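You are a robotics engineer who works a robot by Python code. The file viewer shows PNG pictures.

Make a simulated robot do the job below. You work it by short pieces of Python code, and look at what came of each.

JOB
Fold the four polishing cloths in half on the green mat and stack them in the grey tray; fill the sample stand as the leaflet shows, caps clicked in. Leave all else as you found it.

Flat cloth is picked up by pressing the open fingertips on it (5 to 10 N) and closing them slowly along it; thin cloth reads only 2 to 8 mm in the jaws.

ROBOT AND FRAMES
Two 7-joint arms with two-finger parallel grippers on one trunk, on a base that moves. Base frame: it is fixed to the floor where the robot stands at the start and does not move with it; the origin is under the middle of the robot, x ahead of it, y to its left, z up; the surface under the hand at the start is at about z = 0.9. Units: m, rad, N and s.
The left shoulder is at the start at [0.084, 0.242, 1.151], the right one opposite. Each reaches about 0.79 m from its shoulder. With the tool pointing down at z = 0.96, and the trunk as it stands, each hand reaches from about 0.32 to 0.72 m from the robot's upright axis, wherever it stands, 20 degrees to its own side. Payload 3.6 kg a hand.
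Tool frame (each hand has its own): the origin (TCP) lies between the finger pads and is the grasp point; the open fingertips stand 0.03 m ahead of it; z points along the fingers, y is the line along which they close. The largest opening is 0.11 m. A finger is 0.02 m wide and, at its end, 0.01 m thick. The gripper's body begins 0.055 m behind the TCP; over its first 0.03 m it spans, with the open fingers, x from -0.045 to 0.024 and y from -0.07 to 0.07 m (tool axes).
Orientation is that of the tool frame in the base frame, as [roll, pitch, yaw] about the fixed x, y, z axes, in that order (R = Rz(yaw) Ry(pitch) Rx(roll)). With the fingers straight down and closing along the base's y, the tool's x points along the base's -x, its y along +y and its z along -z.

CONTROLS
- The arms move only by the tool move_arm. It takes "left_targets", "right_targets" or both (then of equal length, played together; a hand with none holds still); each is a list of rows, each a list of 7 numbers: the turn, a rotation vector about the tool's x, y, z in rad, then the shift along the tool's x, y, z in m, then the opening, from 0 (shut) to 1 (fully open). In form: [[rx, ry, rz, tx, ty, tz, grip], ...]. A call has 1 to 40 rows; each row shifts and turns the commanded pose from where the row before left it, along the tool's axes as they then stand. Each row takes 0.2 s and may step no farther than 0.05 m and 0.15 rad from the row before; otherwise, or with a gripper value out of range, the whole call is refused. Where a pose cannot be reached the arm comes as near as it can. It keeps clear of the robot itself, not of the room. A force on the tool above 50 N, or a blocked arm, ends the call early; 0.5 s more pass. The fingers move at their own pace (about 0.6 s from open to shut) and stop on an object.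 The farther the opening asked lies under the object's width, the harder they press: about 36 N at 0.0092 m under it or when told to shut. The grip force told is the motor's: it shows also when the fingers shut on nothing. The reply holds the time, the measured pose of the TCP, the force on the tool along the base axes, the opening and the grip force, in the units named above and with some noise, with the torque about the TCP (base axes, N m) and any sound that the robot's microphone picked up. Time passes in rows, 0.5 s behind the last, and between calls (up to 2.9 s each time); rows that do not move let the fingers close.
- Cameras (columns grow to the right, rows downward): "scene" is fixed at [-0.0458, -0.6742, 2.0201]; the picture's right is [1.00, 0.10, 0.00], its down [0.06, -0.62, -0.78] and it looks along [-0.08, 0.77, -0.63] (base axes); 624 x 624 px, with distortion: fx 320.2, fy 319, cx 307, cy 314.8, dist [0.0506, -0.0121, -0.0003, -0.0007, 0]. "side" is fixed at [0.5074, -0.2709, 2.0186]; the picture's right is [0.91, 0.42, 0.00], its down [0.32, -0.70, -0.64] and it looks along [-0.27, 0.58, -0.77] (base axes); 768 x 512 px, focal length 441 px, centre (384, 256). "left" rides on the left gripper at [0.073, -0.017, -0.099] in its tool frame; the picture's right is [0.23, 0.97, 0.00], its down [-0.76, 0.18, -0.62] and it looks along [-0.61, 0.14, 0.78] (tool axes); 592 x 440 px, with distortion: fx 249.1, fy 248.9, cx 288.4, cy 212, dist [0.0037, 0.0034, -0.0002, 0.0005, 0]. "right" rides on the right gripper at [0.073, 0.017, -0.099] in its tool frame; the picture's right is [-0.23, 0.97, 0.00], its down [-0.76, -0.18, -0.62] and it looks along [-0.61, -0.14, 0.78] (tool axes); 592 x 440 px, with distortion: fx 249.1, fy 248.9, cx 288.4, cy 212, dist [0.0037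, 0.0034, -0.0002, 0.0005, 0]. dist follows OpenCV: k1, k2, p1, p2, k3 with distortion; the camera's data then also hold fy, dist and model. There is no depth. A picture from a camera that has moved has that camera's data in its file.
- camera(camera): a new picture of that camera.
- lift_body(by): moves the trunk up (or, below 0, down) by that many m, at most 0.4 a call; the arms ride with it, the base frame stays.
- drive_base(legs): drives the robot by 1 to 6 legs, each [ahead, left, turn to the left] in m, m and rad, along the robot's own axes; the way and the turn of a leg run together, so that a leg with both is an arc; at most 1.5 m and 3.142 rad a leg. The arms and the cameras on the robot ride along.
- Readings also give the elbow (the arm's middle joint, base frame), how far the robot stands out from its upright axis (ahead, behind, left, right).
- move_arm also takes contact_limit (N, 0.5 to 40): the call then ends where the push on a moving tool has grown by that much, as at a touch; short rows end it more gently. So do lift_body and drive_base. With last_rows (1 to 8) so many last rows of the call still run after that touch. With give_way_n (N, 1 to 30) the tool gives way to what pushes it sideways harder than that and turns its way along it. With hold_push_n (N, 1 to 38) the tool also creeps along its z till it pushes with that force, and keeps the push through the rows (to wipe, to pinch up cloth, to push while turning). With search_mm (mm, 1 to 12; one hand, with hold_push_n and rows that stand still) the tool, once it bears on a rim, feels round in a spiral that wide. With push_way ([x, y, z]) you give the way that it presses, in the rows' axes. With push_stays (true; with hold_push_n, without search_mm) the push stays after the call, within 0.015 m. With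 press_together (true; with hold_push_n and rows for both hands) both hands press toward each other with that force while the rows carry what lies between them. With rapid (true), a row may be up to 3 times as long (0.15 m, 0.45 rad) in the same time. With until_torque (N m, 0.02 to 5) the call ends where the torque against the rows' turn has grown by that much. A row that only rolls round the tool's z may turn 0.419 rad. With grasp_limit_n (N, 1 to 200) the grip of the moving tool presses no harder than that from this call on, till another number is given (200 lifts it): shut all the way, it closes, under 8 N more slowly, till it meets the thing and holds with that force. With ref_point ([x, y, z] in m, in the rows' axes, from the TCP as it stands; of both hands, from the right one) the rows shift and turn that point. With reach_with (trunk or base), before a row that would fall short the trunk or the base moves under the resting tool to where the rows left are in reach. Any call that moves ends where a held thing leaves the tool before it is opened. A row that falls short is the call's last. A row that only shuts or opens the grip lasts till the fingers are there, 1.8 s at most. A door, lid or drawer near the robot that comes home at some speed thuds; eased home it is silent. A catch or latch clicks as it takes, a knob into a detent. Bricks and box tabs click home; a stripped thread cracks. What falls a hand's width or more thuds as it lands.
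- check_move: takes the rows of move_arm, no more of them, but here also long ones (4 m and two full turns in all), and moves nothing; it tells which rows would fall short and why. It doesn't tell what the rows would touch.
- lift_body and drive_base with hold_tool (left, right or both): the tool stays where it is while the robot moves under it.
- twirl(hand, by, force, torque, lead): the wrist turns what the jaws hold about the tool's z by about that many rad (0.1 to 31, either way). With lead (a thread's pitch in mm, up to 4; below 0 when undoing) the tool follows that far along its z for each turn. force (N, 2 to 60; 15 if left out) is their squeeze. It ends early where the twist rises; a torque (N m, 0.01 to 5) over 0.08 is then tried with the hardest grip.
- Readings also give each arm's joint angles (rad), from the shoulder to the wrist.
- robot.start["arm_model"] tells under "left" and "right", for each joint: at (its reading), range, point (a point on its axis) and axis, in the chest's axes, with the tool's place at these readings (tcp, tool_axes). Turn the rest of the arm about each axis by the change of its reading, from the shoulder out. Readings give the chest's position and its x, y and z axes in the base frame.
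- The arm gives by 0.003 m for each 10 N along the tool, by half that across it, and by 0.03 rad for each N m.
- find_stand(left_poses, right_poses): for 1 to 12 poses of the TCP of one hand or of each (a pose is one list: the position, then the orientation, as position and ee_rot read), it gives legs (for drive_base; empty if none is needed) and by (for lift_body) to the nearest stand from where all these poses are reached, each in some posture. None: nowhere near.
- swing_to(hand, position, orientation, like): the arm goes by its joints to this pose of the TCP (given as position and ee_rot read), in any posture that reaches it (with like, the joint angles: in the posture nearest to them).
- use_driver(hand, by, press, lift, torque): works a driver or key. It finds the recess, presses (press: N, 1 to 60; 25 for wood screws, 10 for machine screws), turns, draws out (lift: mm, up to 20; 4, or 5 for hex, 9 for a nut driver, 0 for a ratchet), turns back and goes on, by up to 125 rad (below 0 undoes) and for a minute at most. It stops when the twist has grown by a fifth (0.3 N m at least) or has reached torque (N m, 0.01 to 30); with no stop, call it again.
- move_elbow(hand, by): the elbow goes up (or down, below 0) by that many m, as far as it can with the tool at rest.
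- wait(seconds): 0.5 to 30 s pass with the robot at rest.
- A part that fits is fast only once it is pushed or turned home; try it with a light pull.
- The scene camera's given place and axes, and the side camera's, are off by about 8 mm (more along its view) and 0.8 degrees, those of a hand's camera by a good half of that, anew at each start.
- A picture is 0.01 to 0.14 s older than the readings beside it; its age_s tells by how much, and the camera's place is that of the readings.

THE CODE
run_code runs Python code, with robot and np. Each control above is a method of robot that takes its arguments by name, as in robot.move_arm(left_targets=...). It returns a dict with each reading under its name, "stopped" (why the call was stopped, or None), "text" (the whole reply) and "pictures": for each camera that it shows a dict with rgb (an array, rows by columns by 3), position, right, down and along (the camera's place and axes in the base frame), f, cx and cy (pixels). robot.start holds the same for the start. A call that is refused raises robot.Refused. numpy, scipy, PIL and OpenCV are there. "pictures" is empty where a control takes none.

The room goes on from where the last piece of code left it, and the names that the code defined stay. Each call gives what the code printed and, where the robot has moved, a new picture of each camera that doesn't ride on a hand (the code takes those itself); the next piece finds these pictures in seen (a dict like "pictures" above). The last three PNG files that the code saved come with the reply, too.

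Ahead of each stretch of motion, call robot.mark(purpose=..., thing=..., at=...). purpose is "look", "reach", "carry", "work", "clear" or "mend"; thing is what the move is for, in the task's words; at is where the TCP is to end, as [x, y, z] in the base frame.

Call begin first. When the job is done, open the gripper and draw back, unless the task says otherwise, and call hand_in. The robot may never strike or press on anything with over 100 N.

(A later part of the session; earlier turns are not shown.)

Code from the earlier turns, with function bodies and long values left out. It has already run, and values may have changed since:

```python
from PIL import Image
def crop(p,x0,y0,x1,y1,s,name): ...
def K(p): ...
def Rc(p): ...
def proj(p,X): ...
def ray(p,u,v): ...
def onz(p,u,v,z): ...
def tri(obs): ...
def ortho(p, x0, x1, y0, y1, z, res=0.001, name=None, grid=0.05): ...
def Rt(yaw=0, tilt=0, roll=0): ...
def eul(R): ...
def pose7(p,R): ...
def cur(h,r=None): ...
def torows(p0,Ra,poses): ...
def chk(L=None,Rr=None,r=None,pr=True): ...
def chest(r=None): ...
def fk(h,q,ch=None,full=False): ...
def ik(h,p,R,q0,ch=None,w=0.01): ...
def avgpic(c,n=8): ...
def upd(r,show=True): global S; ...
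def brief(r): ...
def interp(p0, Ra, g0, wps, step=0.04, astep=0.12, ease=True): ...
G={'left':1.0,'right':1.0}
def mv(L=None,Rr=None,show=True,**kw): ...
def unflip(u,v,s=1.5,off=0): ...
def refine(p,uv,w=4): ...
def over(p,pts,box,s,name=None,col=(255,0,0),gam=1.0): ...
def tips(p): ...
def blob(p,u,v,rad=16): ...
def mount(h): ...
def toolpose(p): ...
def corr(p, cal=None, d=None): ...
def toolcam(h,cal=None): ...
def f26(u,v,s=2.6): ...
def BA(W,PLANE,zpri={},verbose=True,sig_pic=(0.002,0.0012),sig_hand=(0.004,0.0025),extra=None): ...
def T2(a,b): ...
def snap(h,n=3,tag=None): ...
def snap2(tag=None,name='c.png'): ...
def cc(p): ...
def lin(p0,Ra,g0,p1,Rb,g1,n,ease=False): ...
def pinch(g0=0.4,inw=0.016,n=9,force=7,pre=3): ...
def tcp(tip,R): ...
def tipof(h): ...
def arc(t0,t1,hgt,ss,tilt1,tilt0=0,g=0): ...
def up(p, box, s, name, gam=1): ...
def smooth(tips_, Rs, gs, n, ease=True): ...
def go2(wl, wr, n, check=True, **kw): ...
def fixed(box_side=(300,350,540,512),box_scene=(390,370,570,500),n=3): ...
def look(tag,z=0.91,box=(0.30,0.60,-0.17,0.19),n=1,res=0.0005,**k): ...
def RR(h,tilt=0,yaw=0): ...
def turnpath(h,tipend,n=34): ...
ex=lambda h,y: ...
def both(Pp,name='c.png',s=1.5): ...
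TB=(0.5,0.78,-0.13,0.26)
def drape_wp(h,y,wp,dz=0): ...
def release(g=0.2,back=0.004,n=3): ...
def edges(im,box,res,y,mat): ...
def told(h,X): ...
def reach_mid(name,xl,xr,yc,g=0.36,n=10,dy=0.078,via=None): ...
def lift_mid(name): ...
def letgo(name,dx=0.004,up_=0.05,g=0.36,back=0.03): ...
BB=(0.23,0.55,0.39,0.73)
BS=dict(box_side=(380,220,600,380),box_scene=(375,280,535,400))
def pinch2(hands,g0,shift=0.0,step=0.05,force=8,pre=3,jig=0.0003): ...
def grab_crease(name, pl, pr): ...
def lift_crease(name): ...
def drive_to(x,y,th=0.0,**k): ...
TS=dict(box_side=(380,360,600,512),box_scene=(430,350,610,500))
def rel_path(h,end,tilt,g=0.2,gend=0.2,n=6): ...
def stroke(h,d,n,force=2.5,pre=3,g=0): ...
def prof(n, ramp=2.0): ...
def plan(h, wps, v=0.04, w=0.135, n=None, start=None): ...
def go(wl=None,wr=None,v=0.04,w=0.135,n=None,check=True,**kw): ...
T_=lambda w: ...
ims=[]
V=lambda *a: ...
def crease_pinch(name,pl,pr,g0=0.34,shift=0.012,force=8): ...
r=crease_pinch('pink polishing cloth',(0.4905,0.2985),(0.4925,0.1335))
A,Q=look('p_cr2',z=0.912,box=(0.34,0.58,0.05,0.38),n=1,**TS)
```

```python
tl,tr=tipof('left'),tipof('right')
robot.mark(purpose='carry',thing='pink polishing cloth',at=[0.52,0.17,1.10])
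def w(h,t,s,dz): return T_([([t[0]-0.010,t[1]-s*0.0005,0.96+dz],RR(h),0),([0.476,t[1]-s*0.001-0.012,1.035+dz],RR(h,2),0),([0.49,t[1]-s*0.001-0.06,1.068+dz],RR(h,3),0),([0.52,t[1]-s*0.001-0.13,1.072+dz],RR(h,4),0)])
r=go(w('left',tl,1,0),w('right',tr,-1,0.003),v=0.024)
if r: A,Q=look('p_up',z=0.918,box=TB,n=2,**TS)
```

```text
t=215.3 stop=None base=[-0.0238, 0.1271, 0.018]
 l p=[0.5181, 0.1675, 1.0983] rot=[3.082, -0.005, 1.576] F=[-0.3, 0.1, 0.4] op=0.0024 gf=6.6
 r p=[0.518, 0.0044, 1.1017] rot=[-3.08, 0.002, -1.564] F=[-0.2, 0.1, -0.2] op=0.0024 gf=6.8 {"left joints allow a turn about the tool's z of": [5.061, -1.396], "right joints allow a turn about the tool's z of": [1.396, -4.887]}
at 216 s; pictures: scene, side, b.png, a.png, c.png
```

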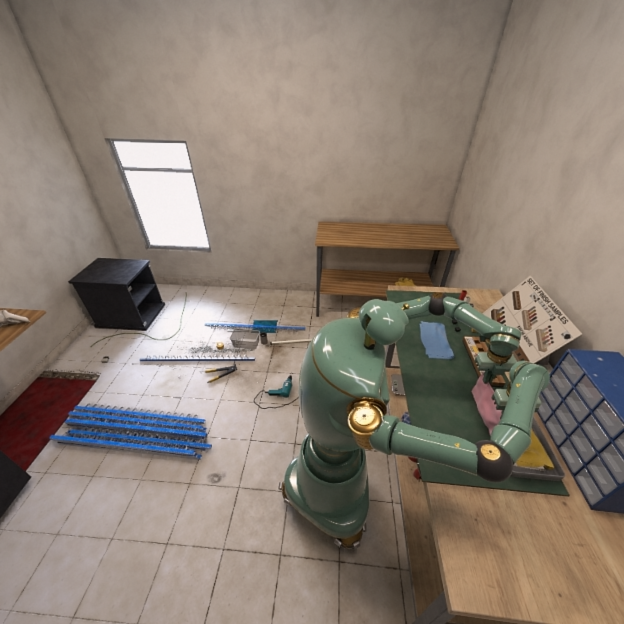

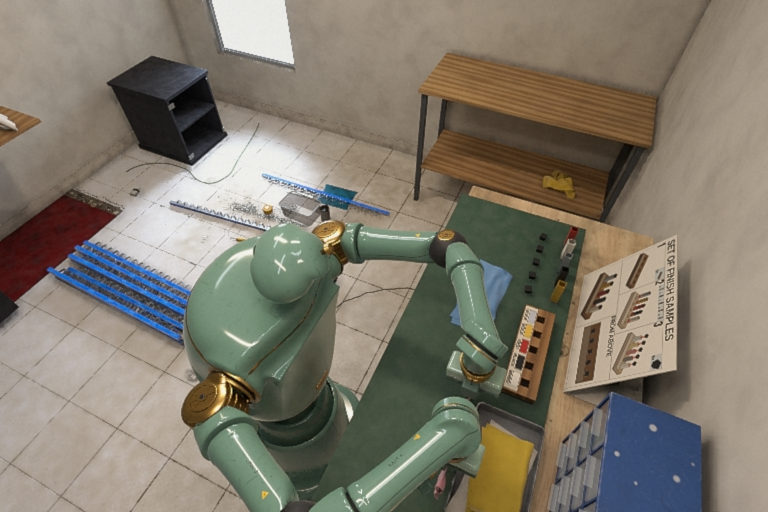

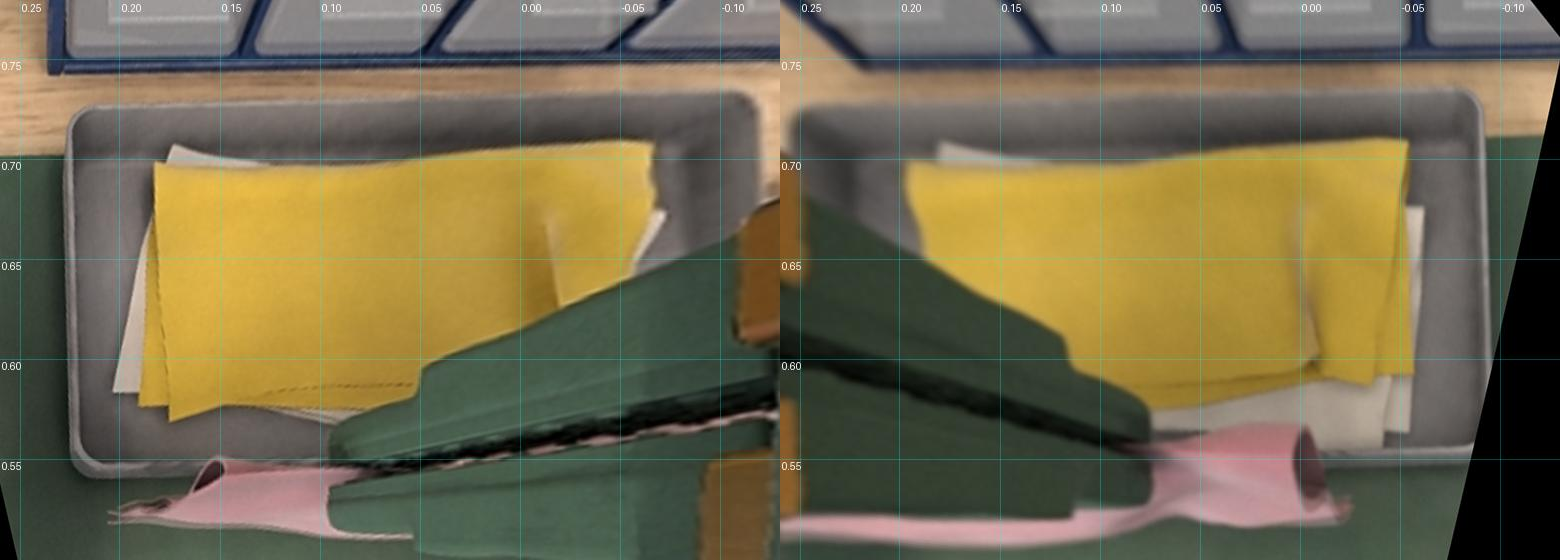

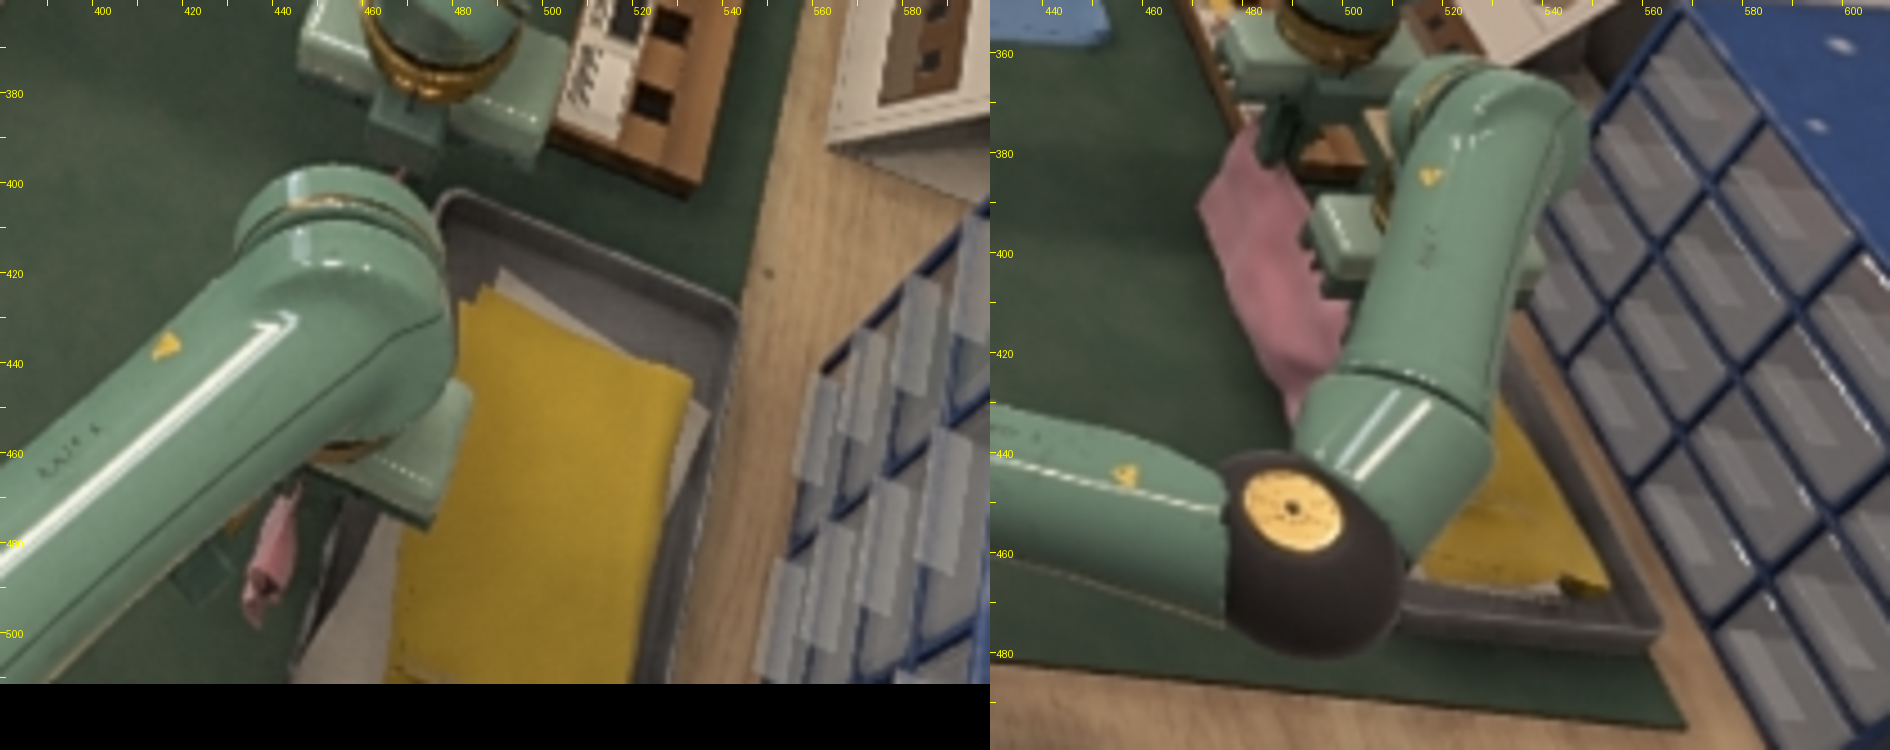

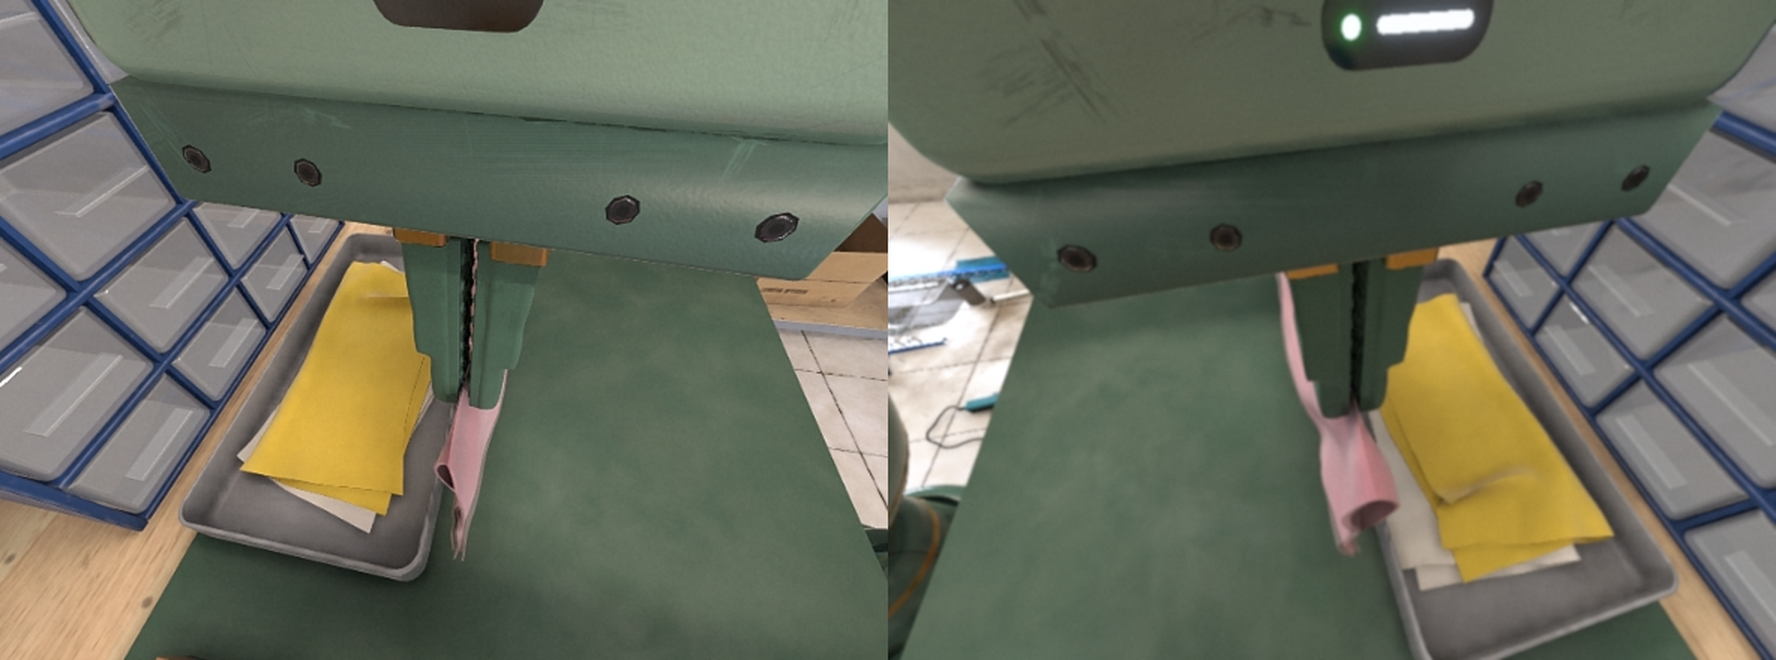

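```python
sc=corr(Q['scene']); sd=corr(Q['side'])
print(tri([(cc(A['left']),*unflip(459,558)),(sc,471.3,390.9)]))
print(tri([(cc(A['right']),*unflip(1349,555,off=888)),(sd,380+257/4.5-.5,360+626/4.5-.5)]))
print(tipof('left'),tipof('right'))
```

```text
(array([0.51507965, 0.21177355, 0.95402827]), [array([-3.1, -2.7]), array([0.9, 0.3])])
(array([ 0.52589323, -0.02437649,  0.91592729]), [array([-0.6,  1.3]), array([-0.5,  0.3])])
[0.51988592 0.16765903 1.06835363] [0.51984616 0.00447243 1.07175695]
at 216 s; pictures: none, as the robot has not moved
```

```python
yl,yr=0.1505,-0.0125
wp=[(0.556,1.068,5),(0.577,1.042,6),(0.591,1.024,8),(0.611,1.003,11),(0.643,0.971,16),(0.670,0.945,21),(0.683,0.930,23)]
wl=drape_wp('left',yl,wp); wr=drape_wp('right',yr,wp,0.003)
wl[0][0][1]+=0.004; wr[0][0][1]+=0.004
robot.mark(purpose='carry',thing='pink polishing cloth',at=[0.671,yl,0.958])
r=go2(wl,wr,19)
if r: A,Q=look('p_tr1',z=0.922,box=TB,n=2,**TS)
```

```text
t=220.4 stop=None base=[-0.0238, 0.1271, 0.018]
 l p=[0.6718, 0.1495, 0.9568] rot=[2.742, 0.004, 1.569] F=[-0.4, 0.4, 0.4] op=0.0024 gf=6.4
 r p=[0.6707, -0.0134, 0.9604] rot=[-2.74, -0.002, -1.576] F=[-0.2, 0.0, 0.1] op=0.0024 gf=6.6 {"left joints allow a turn about the tool's z of": [5.061, -1.222], "right joints allow a turn about the tool's z of": [1.222, -5.061]}
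at 220 s; pictures: scene, side, b.png, a.png, c.png
```

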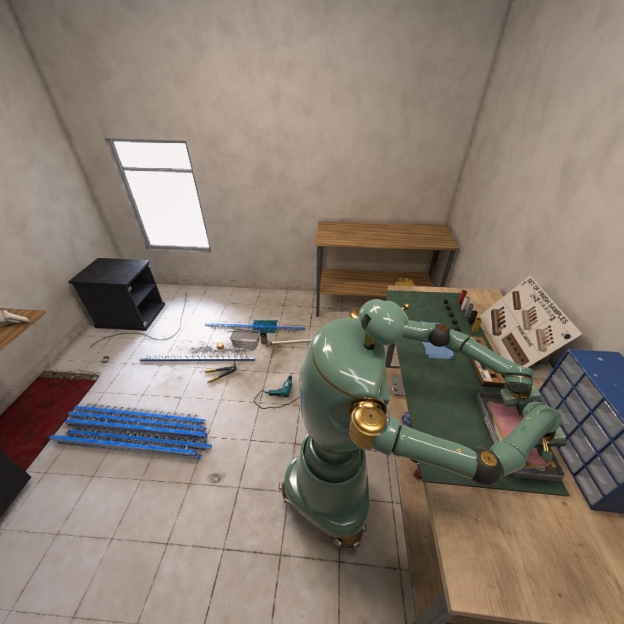

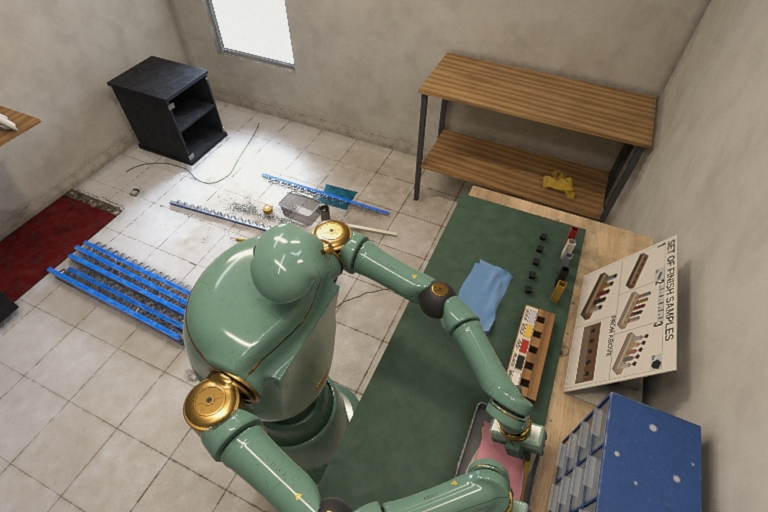

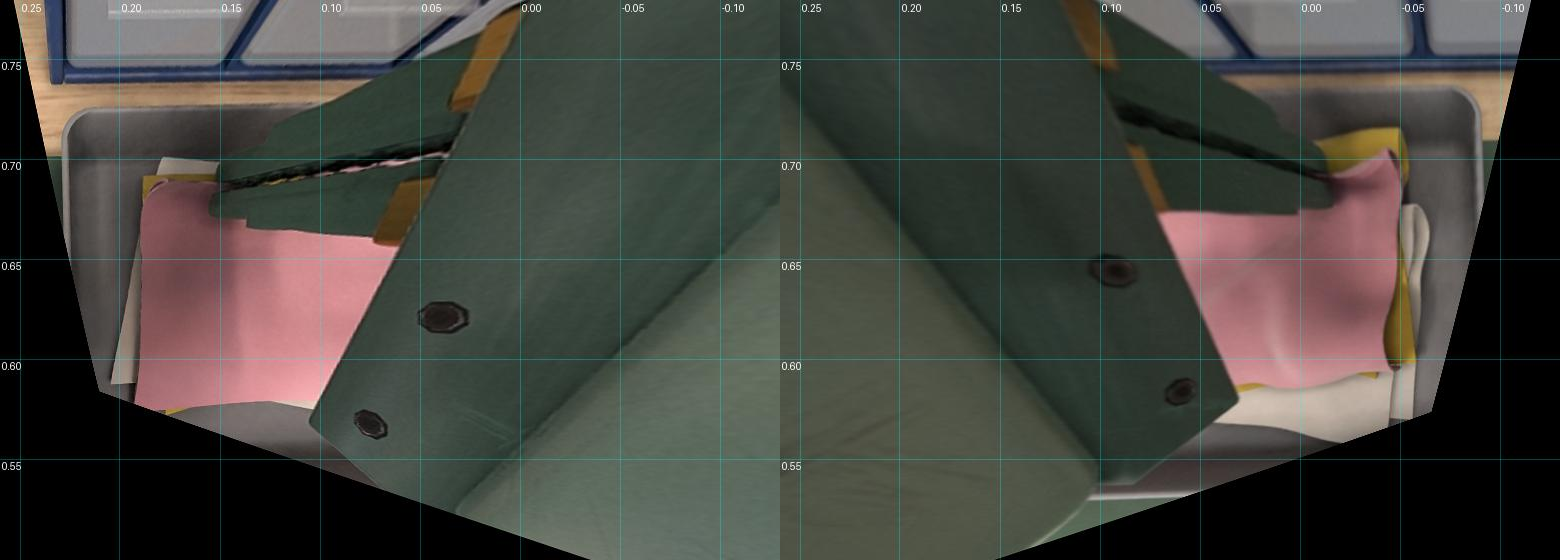

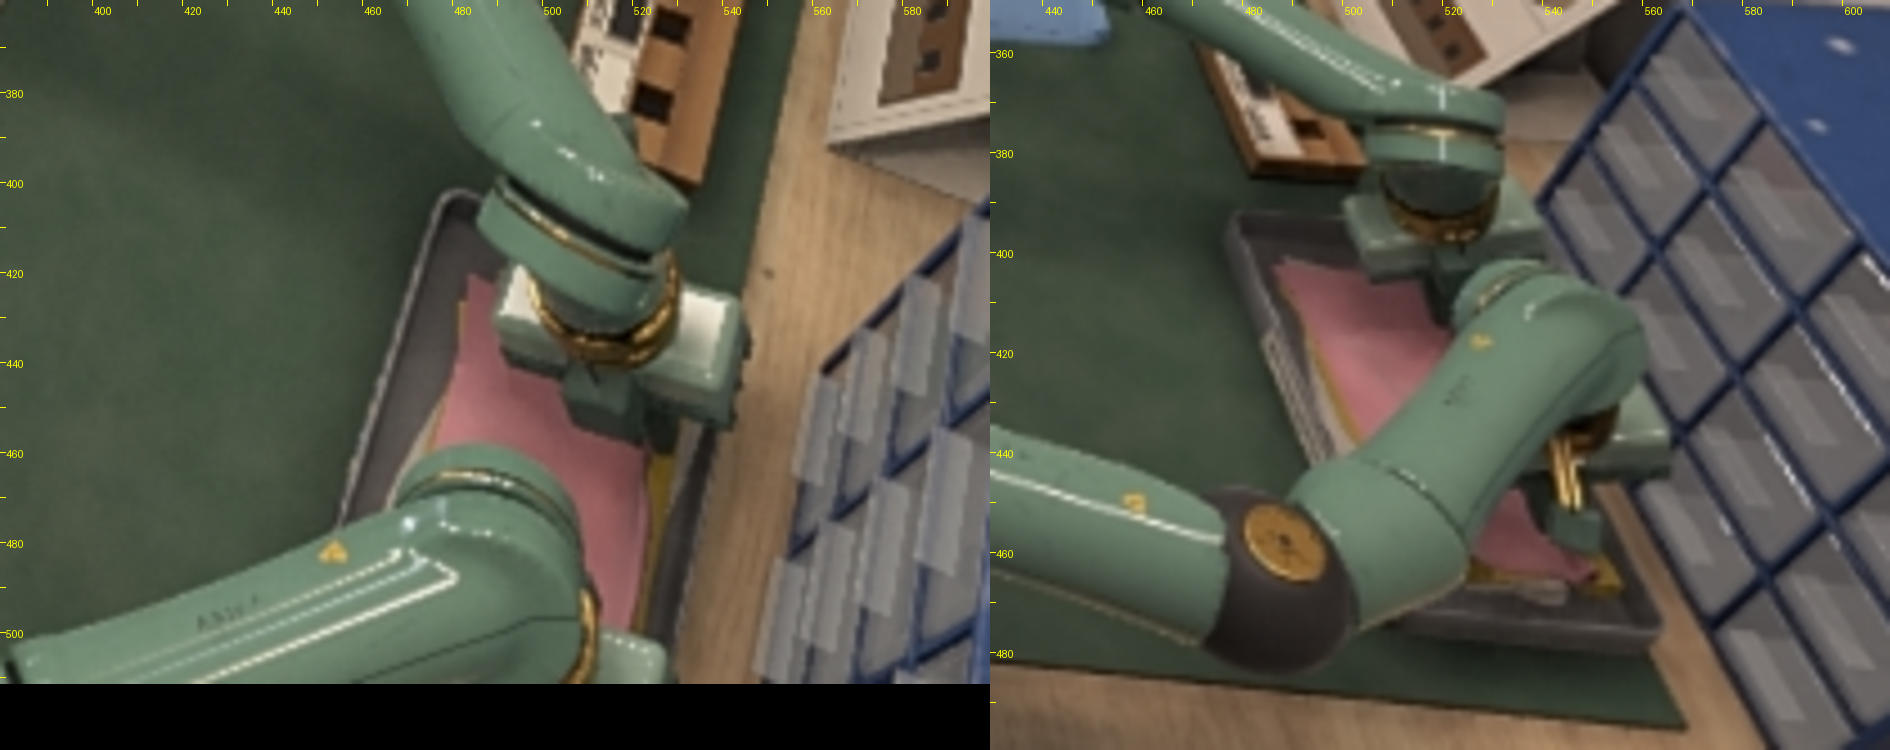

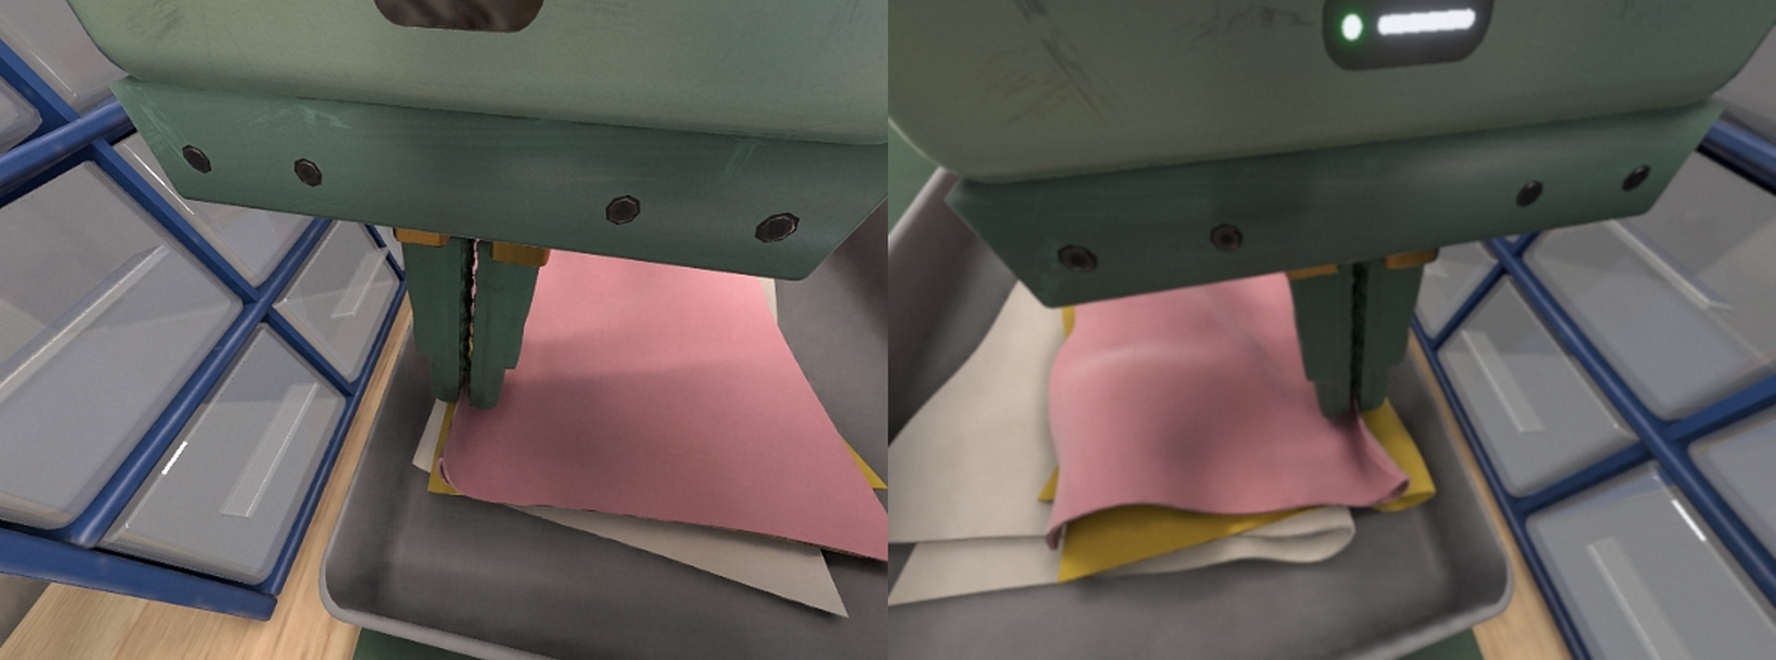

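```python
robot.mark(purpose='clear',thing='pink polishing cloth',at=[0.53,0.17,1.03])
def rel_path2(h,end,tilt,g=0.2,gend=0.34):
    p,R=cur(h); t=tipof(h)
    a=lin(p,R,0.05,p+[-0.002,0,0.002],R,g,3); t1=t+[-0.002,0,0.002]
    return a,T_([(t1+[-0.012,0,0.032],R,g),([0.62,(t1[1]*2+end[1])/3,end[2]-0.005],RR(h,(tilt+23)/2),(g+gend)/2),(end,RR(h,tilt),gend)])
aL,wL=rel_path2('left',[0.535,0.165,1.0],2); aR,wR=rel_path2('right',[0.535,0.002,1.003],2)
L=aL+plan('left',wL,start=aL[-1],n=8); Rr=aR+plan('right',wR,start=aR[-1],n=8)
print(chk(L,Rr,pr=False)['text'][:200])
r=mv(L,Rr)
A,Q=look('p_tr2',z=0.924,box=TB,n=2,**TS)
```

```text
every row is in reach
t=224.0 stop=None base=[-0.0238, 0.1271, 0.018]
 l p=[0.5327, 0.1657, 1.0305] rot=[3.103, -0.004, 1.569] F=[0.1, -0.2, 0.4] op=0.0367 gf=0.0
 r p=[0.5335, 0.002, 1.0326] rot=[-3.105, -0.003, -1.569] F=[0.0, -0.7, 0.1] op=0.0374 gf=0.1 {"left joints allow a turn about the tool's z of": [5.061, -1.222], "right joints allow a turn about the tool's z of": [1.396, -5.061]}
at 224 s; pictures: scene, side, b.png, a.png, c.png
```

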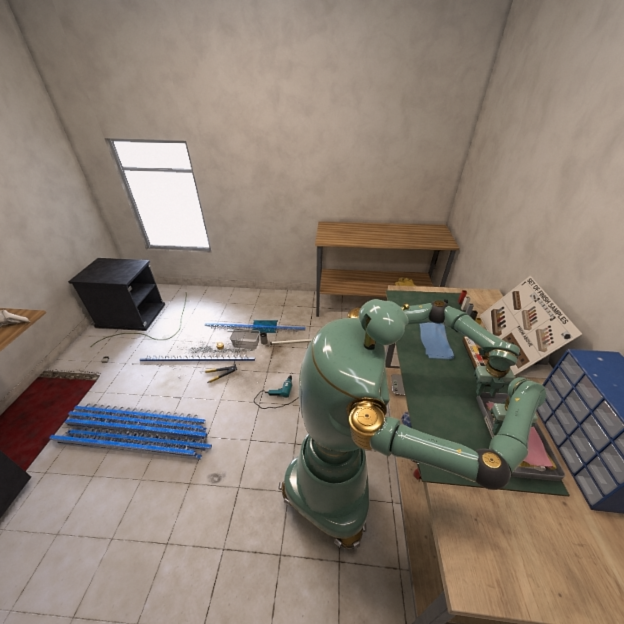

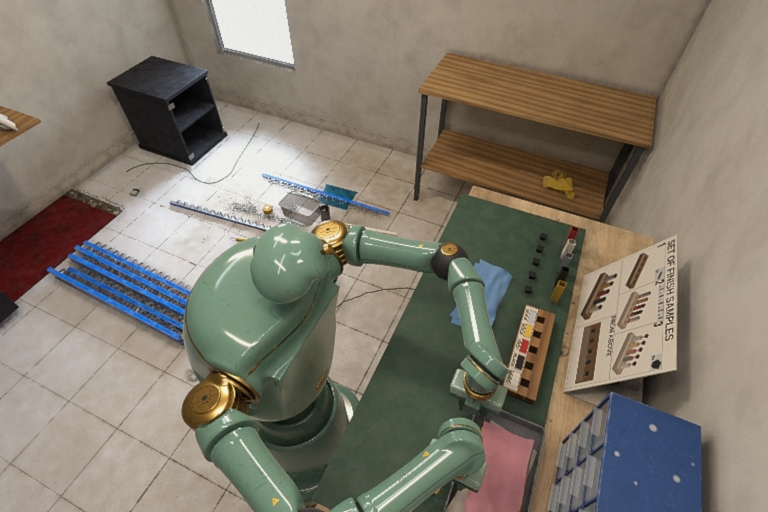

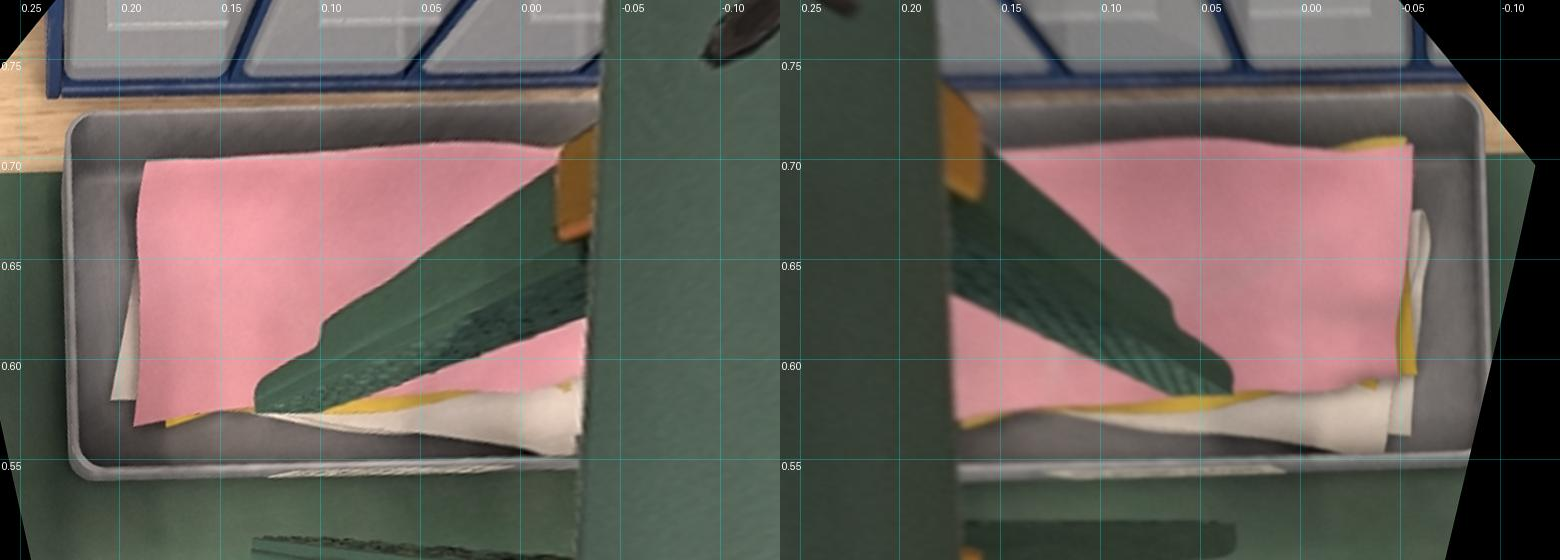

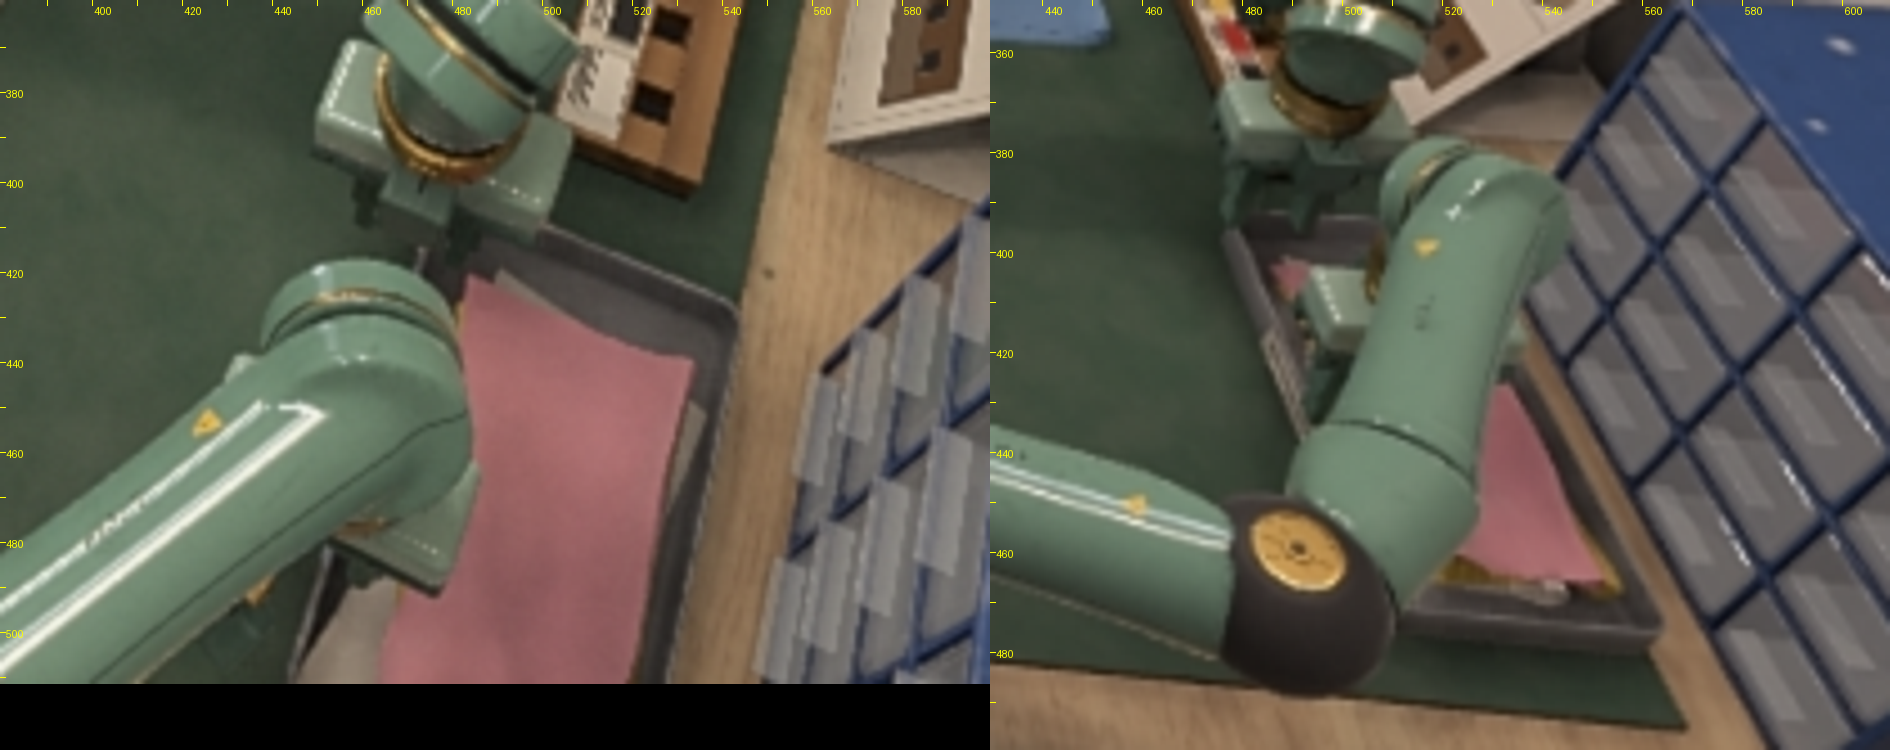

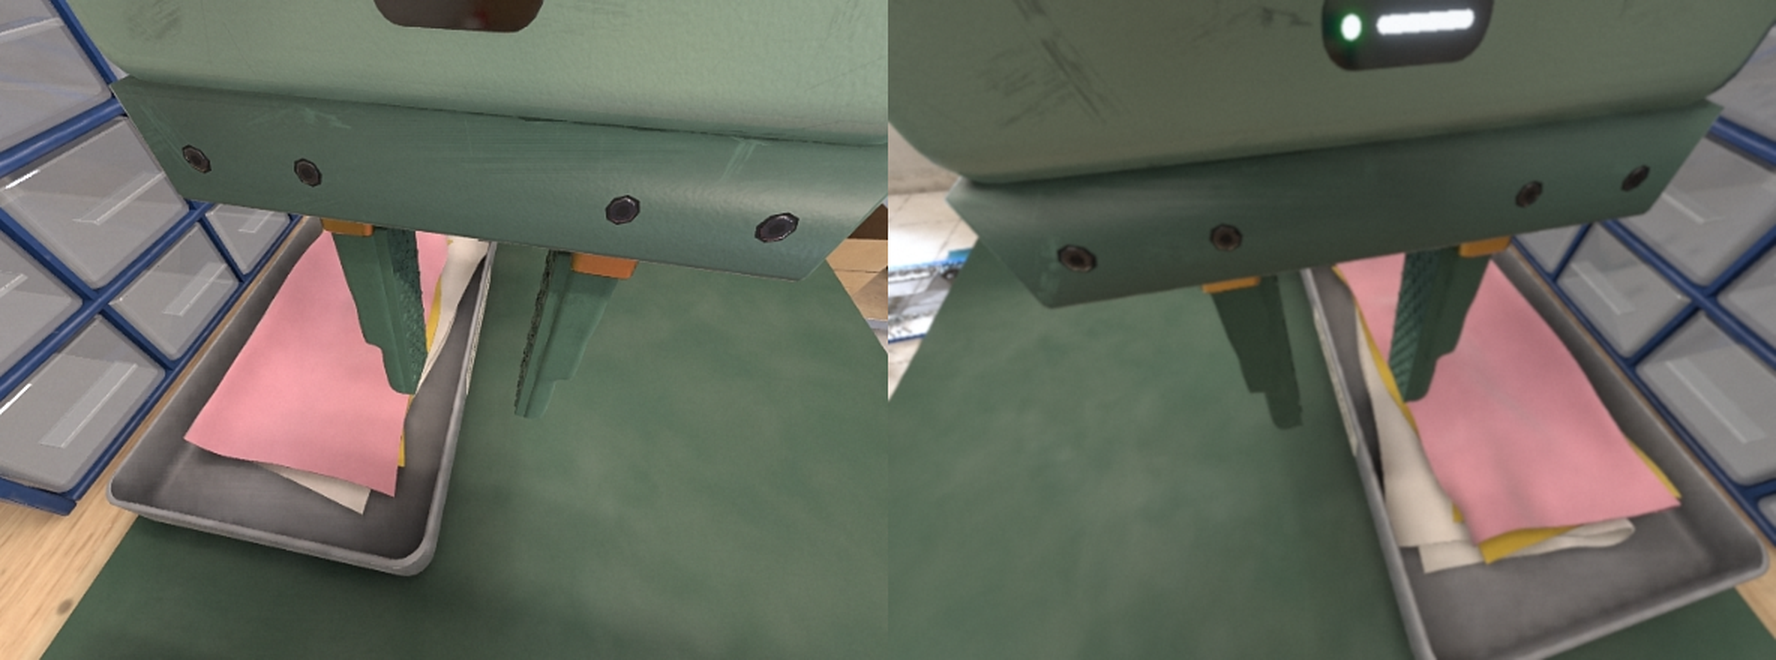

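```python
robot.mark(purpose='reach',thing='blue polishing cloth',at=[0.525,0.60,1.03])
r=drive_to(-0.032,0.585,0.012)
print(BB,BS)
A,Q=look('b_cr',z=0.912,box=(0.34,0.58,0.39,0.73),n=2,**BS)
```

```text
t=226.9 stop=None base=[-0.0316, 0.5724, 0.015]
 l p=[0.5257, 0.6134, 1.0305] rot=[3.108, -0.003, 1.566] F=[0.0, -0.2, 0.0] op=0.0367 gf=0.0
 r p=[0.526, 0.4497, 1.0331] rot=[-3.108, -0.003, -1.573] F=[-0.3, 0.0, 0.1] op=0.0374 gf=0.1 
(0.23, 0.55, 0.39, 0.73) {'box_side': (380, 220, 600, 380), 'box_scene': (375, 280, 535, 400)}
at 227 s; pictures: scene, side, b.png, a.png, c.png
```

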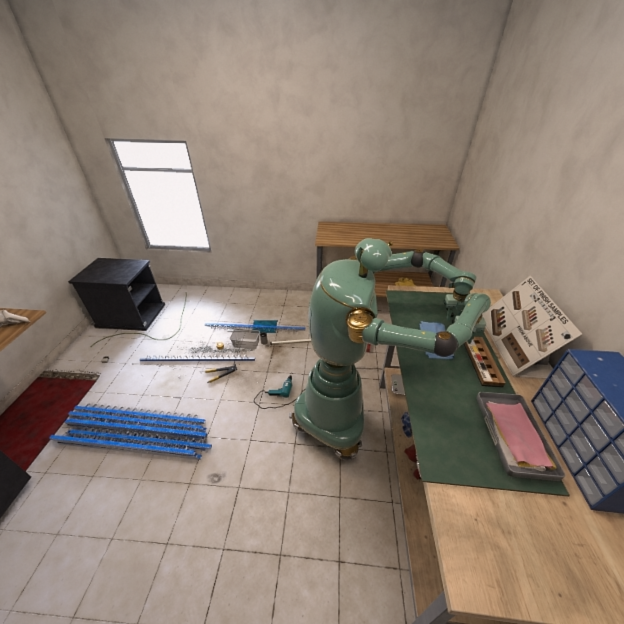

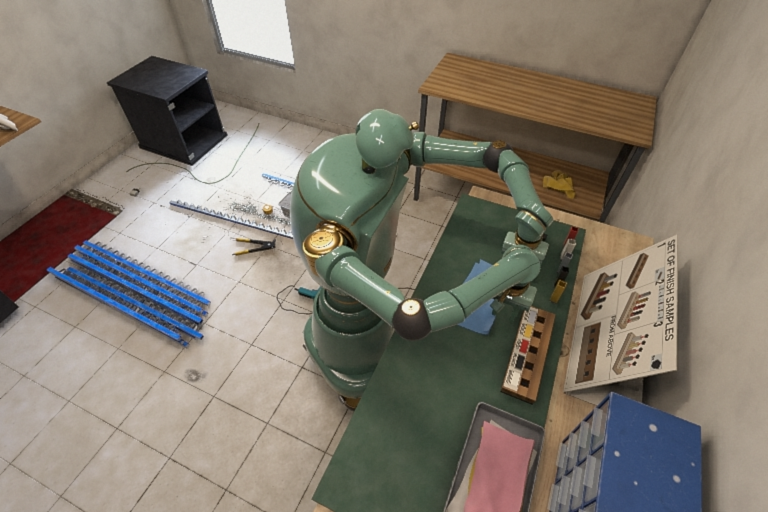

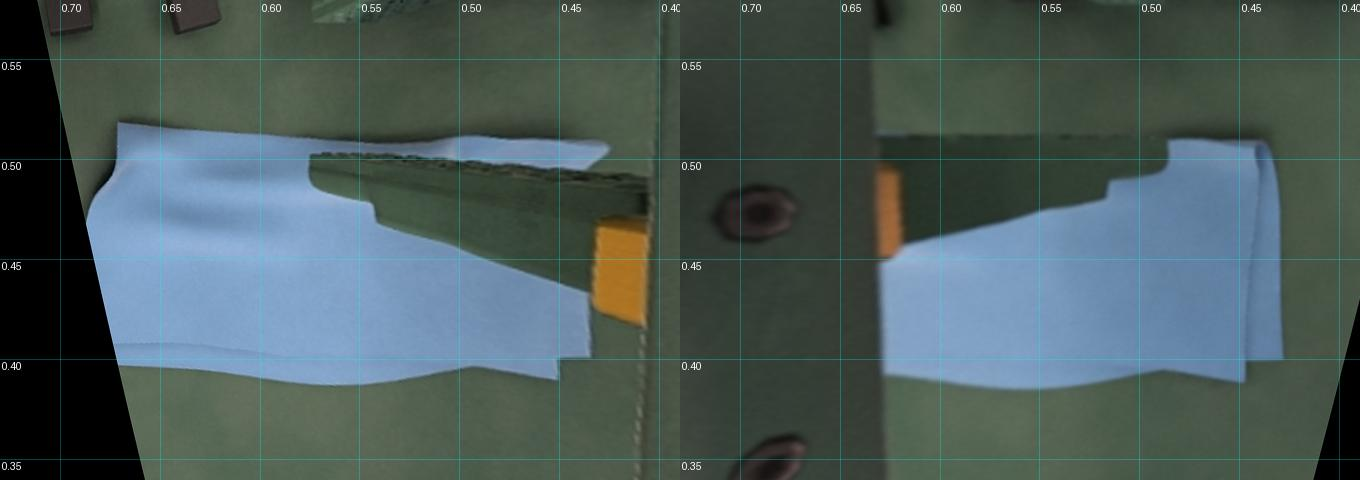

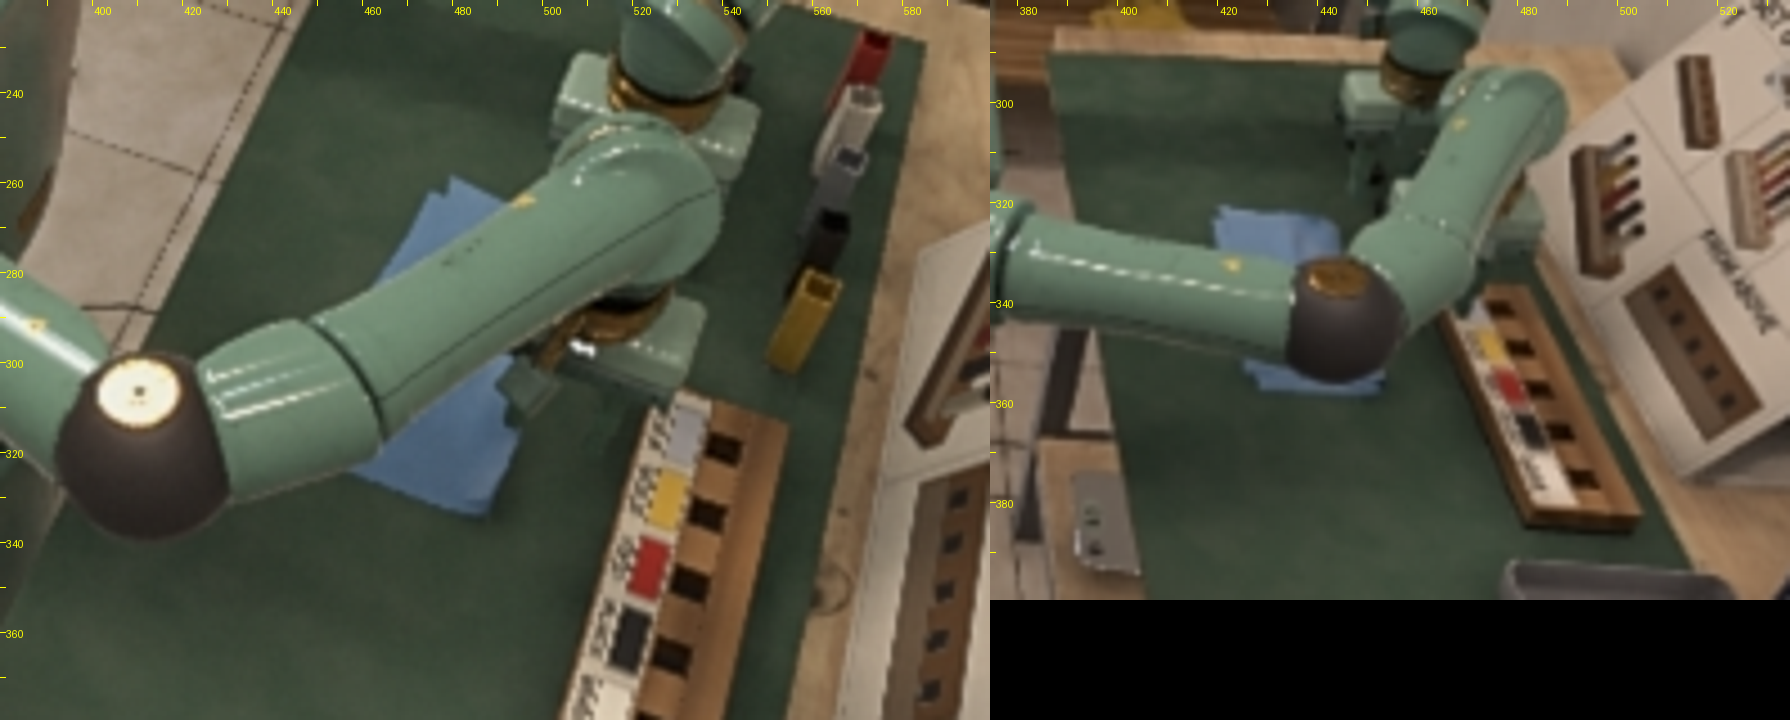

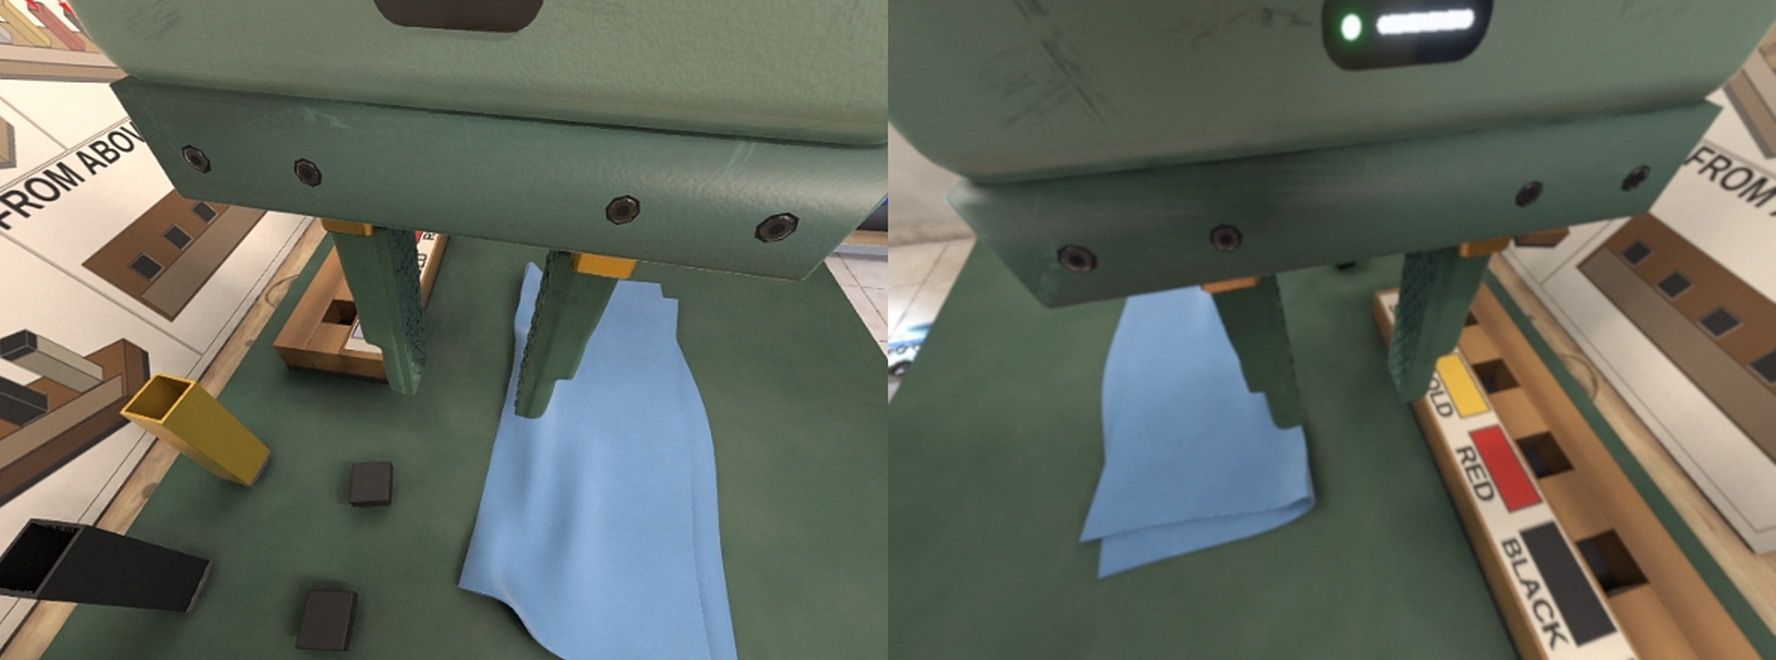

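```python
robot.mark(purpose='reach',thing='blue polishing cloth',at=[0.506,0.647,0.943])
r=go([(V(0.510,0.641,0.985),RR('left'),0.34),(V(0.506,0.647,0.955),RR('left'),0.34),(V(0.506,0.647,0.9435),RR('left'),0.34)],
     [(V(0.504,0.473,0.988),RR('right'),0.34),(V(0.499,0.479,0.958),RR('right'),0.34),(V(0.499,0.479,0.9465),RR('right'),0.34)],v=0.022)
robot.mark(purpose='work',thing='blue polishing cloth',at=[0.493,0.647,0.938])
g0=0.34; gs=list(np.linspace(g0,0.08,7)[1:])+[0]; a={}
for h,s,shift in(('left',1,0.0135),('right',-1,0.0105)):
    rows=[[0,0,0,0,0,0,g0]]*4; gp=g0
    for x in gs: rows.append([0,0,0,0,-s*shift*(gp-x)/g0,0,float(x)]); gp=x
    a[h+'_targets']=rows+[[0]*7]*2; G[h]=0
r=upd(robot.move_arm(**a,hold_push_n=8))
A,Q=look('b_cr2',z=0.912,box=(0.34,0.58,0.39,0.73),n=1,**BS)
```

```text
t=228.5 stop=None base=[-0.0316, 0.5725, 0.015]
 l p=[0.5055, 0.6481, 0.943] rot=[-3.139, 0.002, 1.569] F=[0.0, 0.1, 0.1] op=0.0367 gf=0.1
 r p=[0.4987, 0.4797, 0.9469] rot=[3.138, -0.003, -1.572] F=[-0.2, -0.2, 0.0] op=0.0374 gf=0.1 {"left joints allow a turn about the tool's z of": [5.236, -1.222], "right joints allow a turn about the tool's z of": [1.222, -5.236]}
t=231.3 stop=None base=[-0.0315, 0.5725, 0.015]
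 l p=[0.4948, 0.6475, 0.9388] rot=[3.126, 0.0, 1.566] F=[5.3, -1.4, 7.9] op=0.0059 gf=17.2
 r p=[0.4901, 0.4802, 0.9411] rot=[-3.132, 0.002, -1.567] F=[3.3, 0.3, 8.2] op=0.0024 gf=16.4 {'left_mean force': [6.14, -1.07, 9.14], 'right_mean force': [3.02, 0.06, 8.26], "left joints allow a turn about the tool's z of": [5.236, -1.222], "right joints allow a turn about the tool's z of": [1.222, -5.236]}
at 231 s; pictures: scene, side, b.png, a.png, c.png
```

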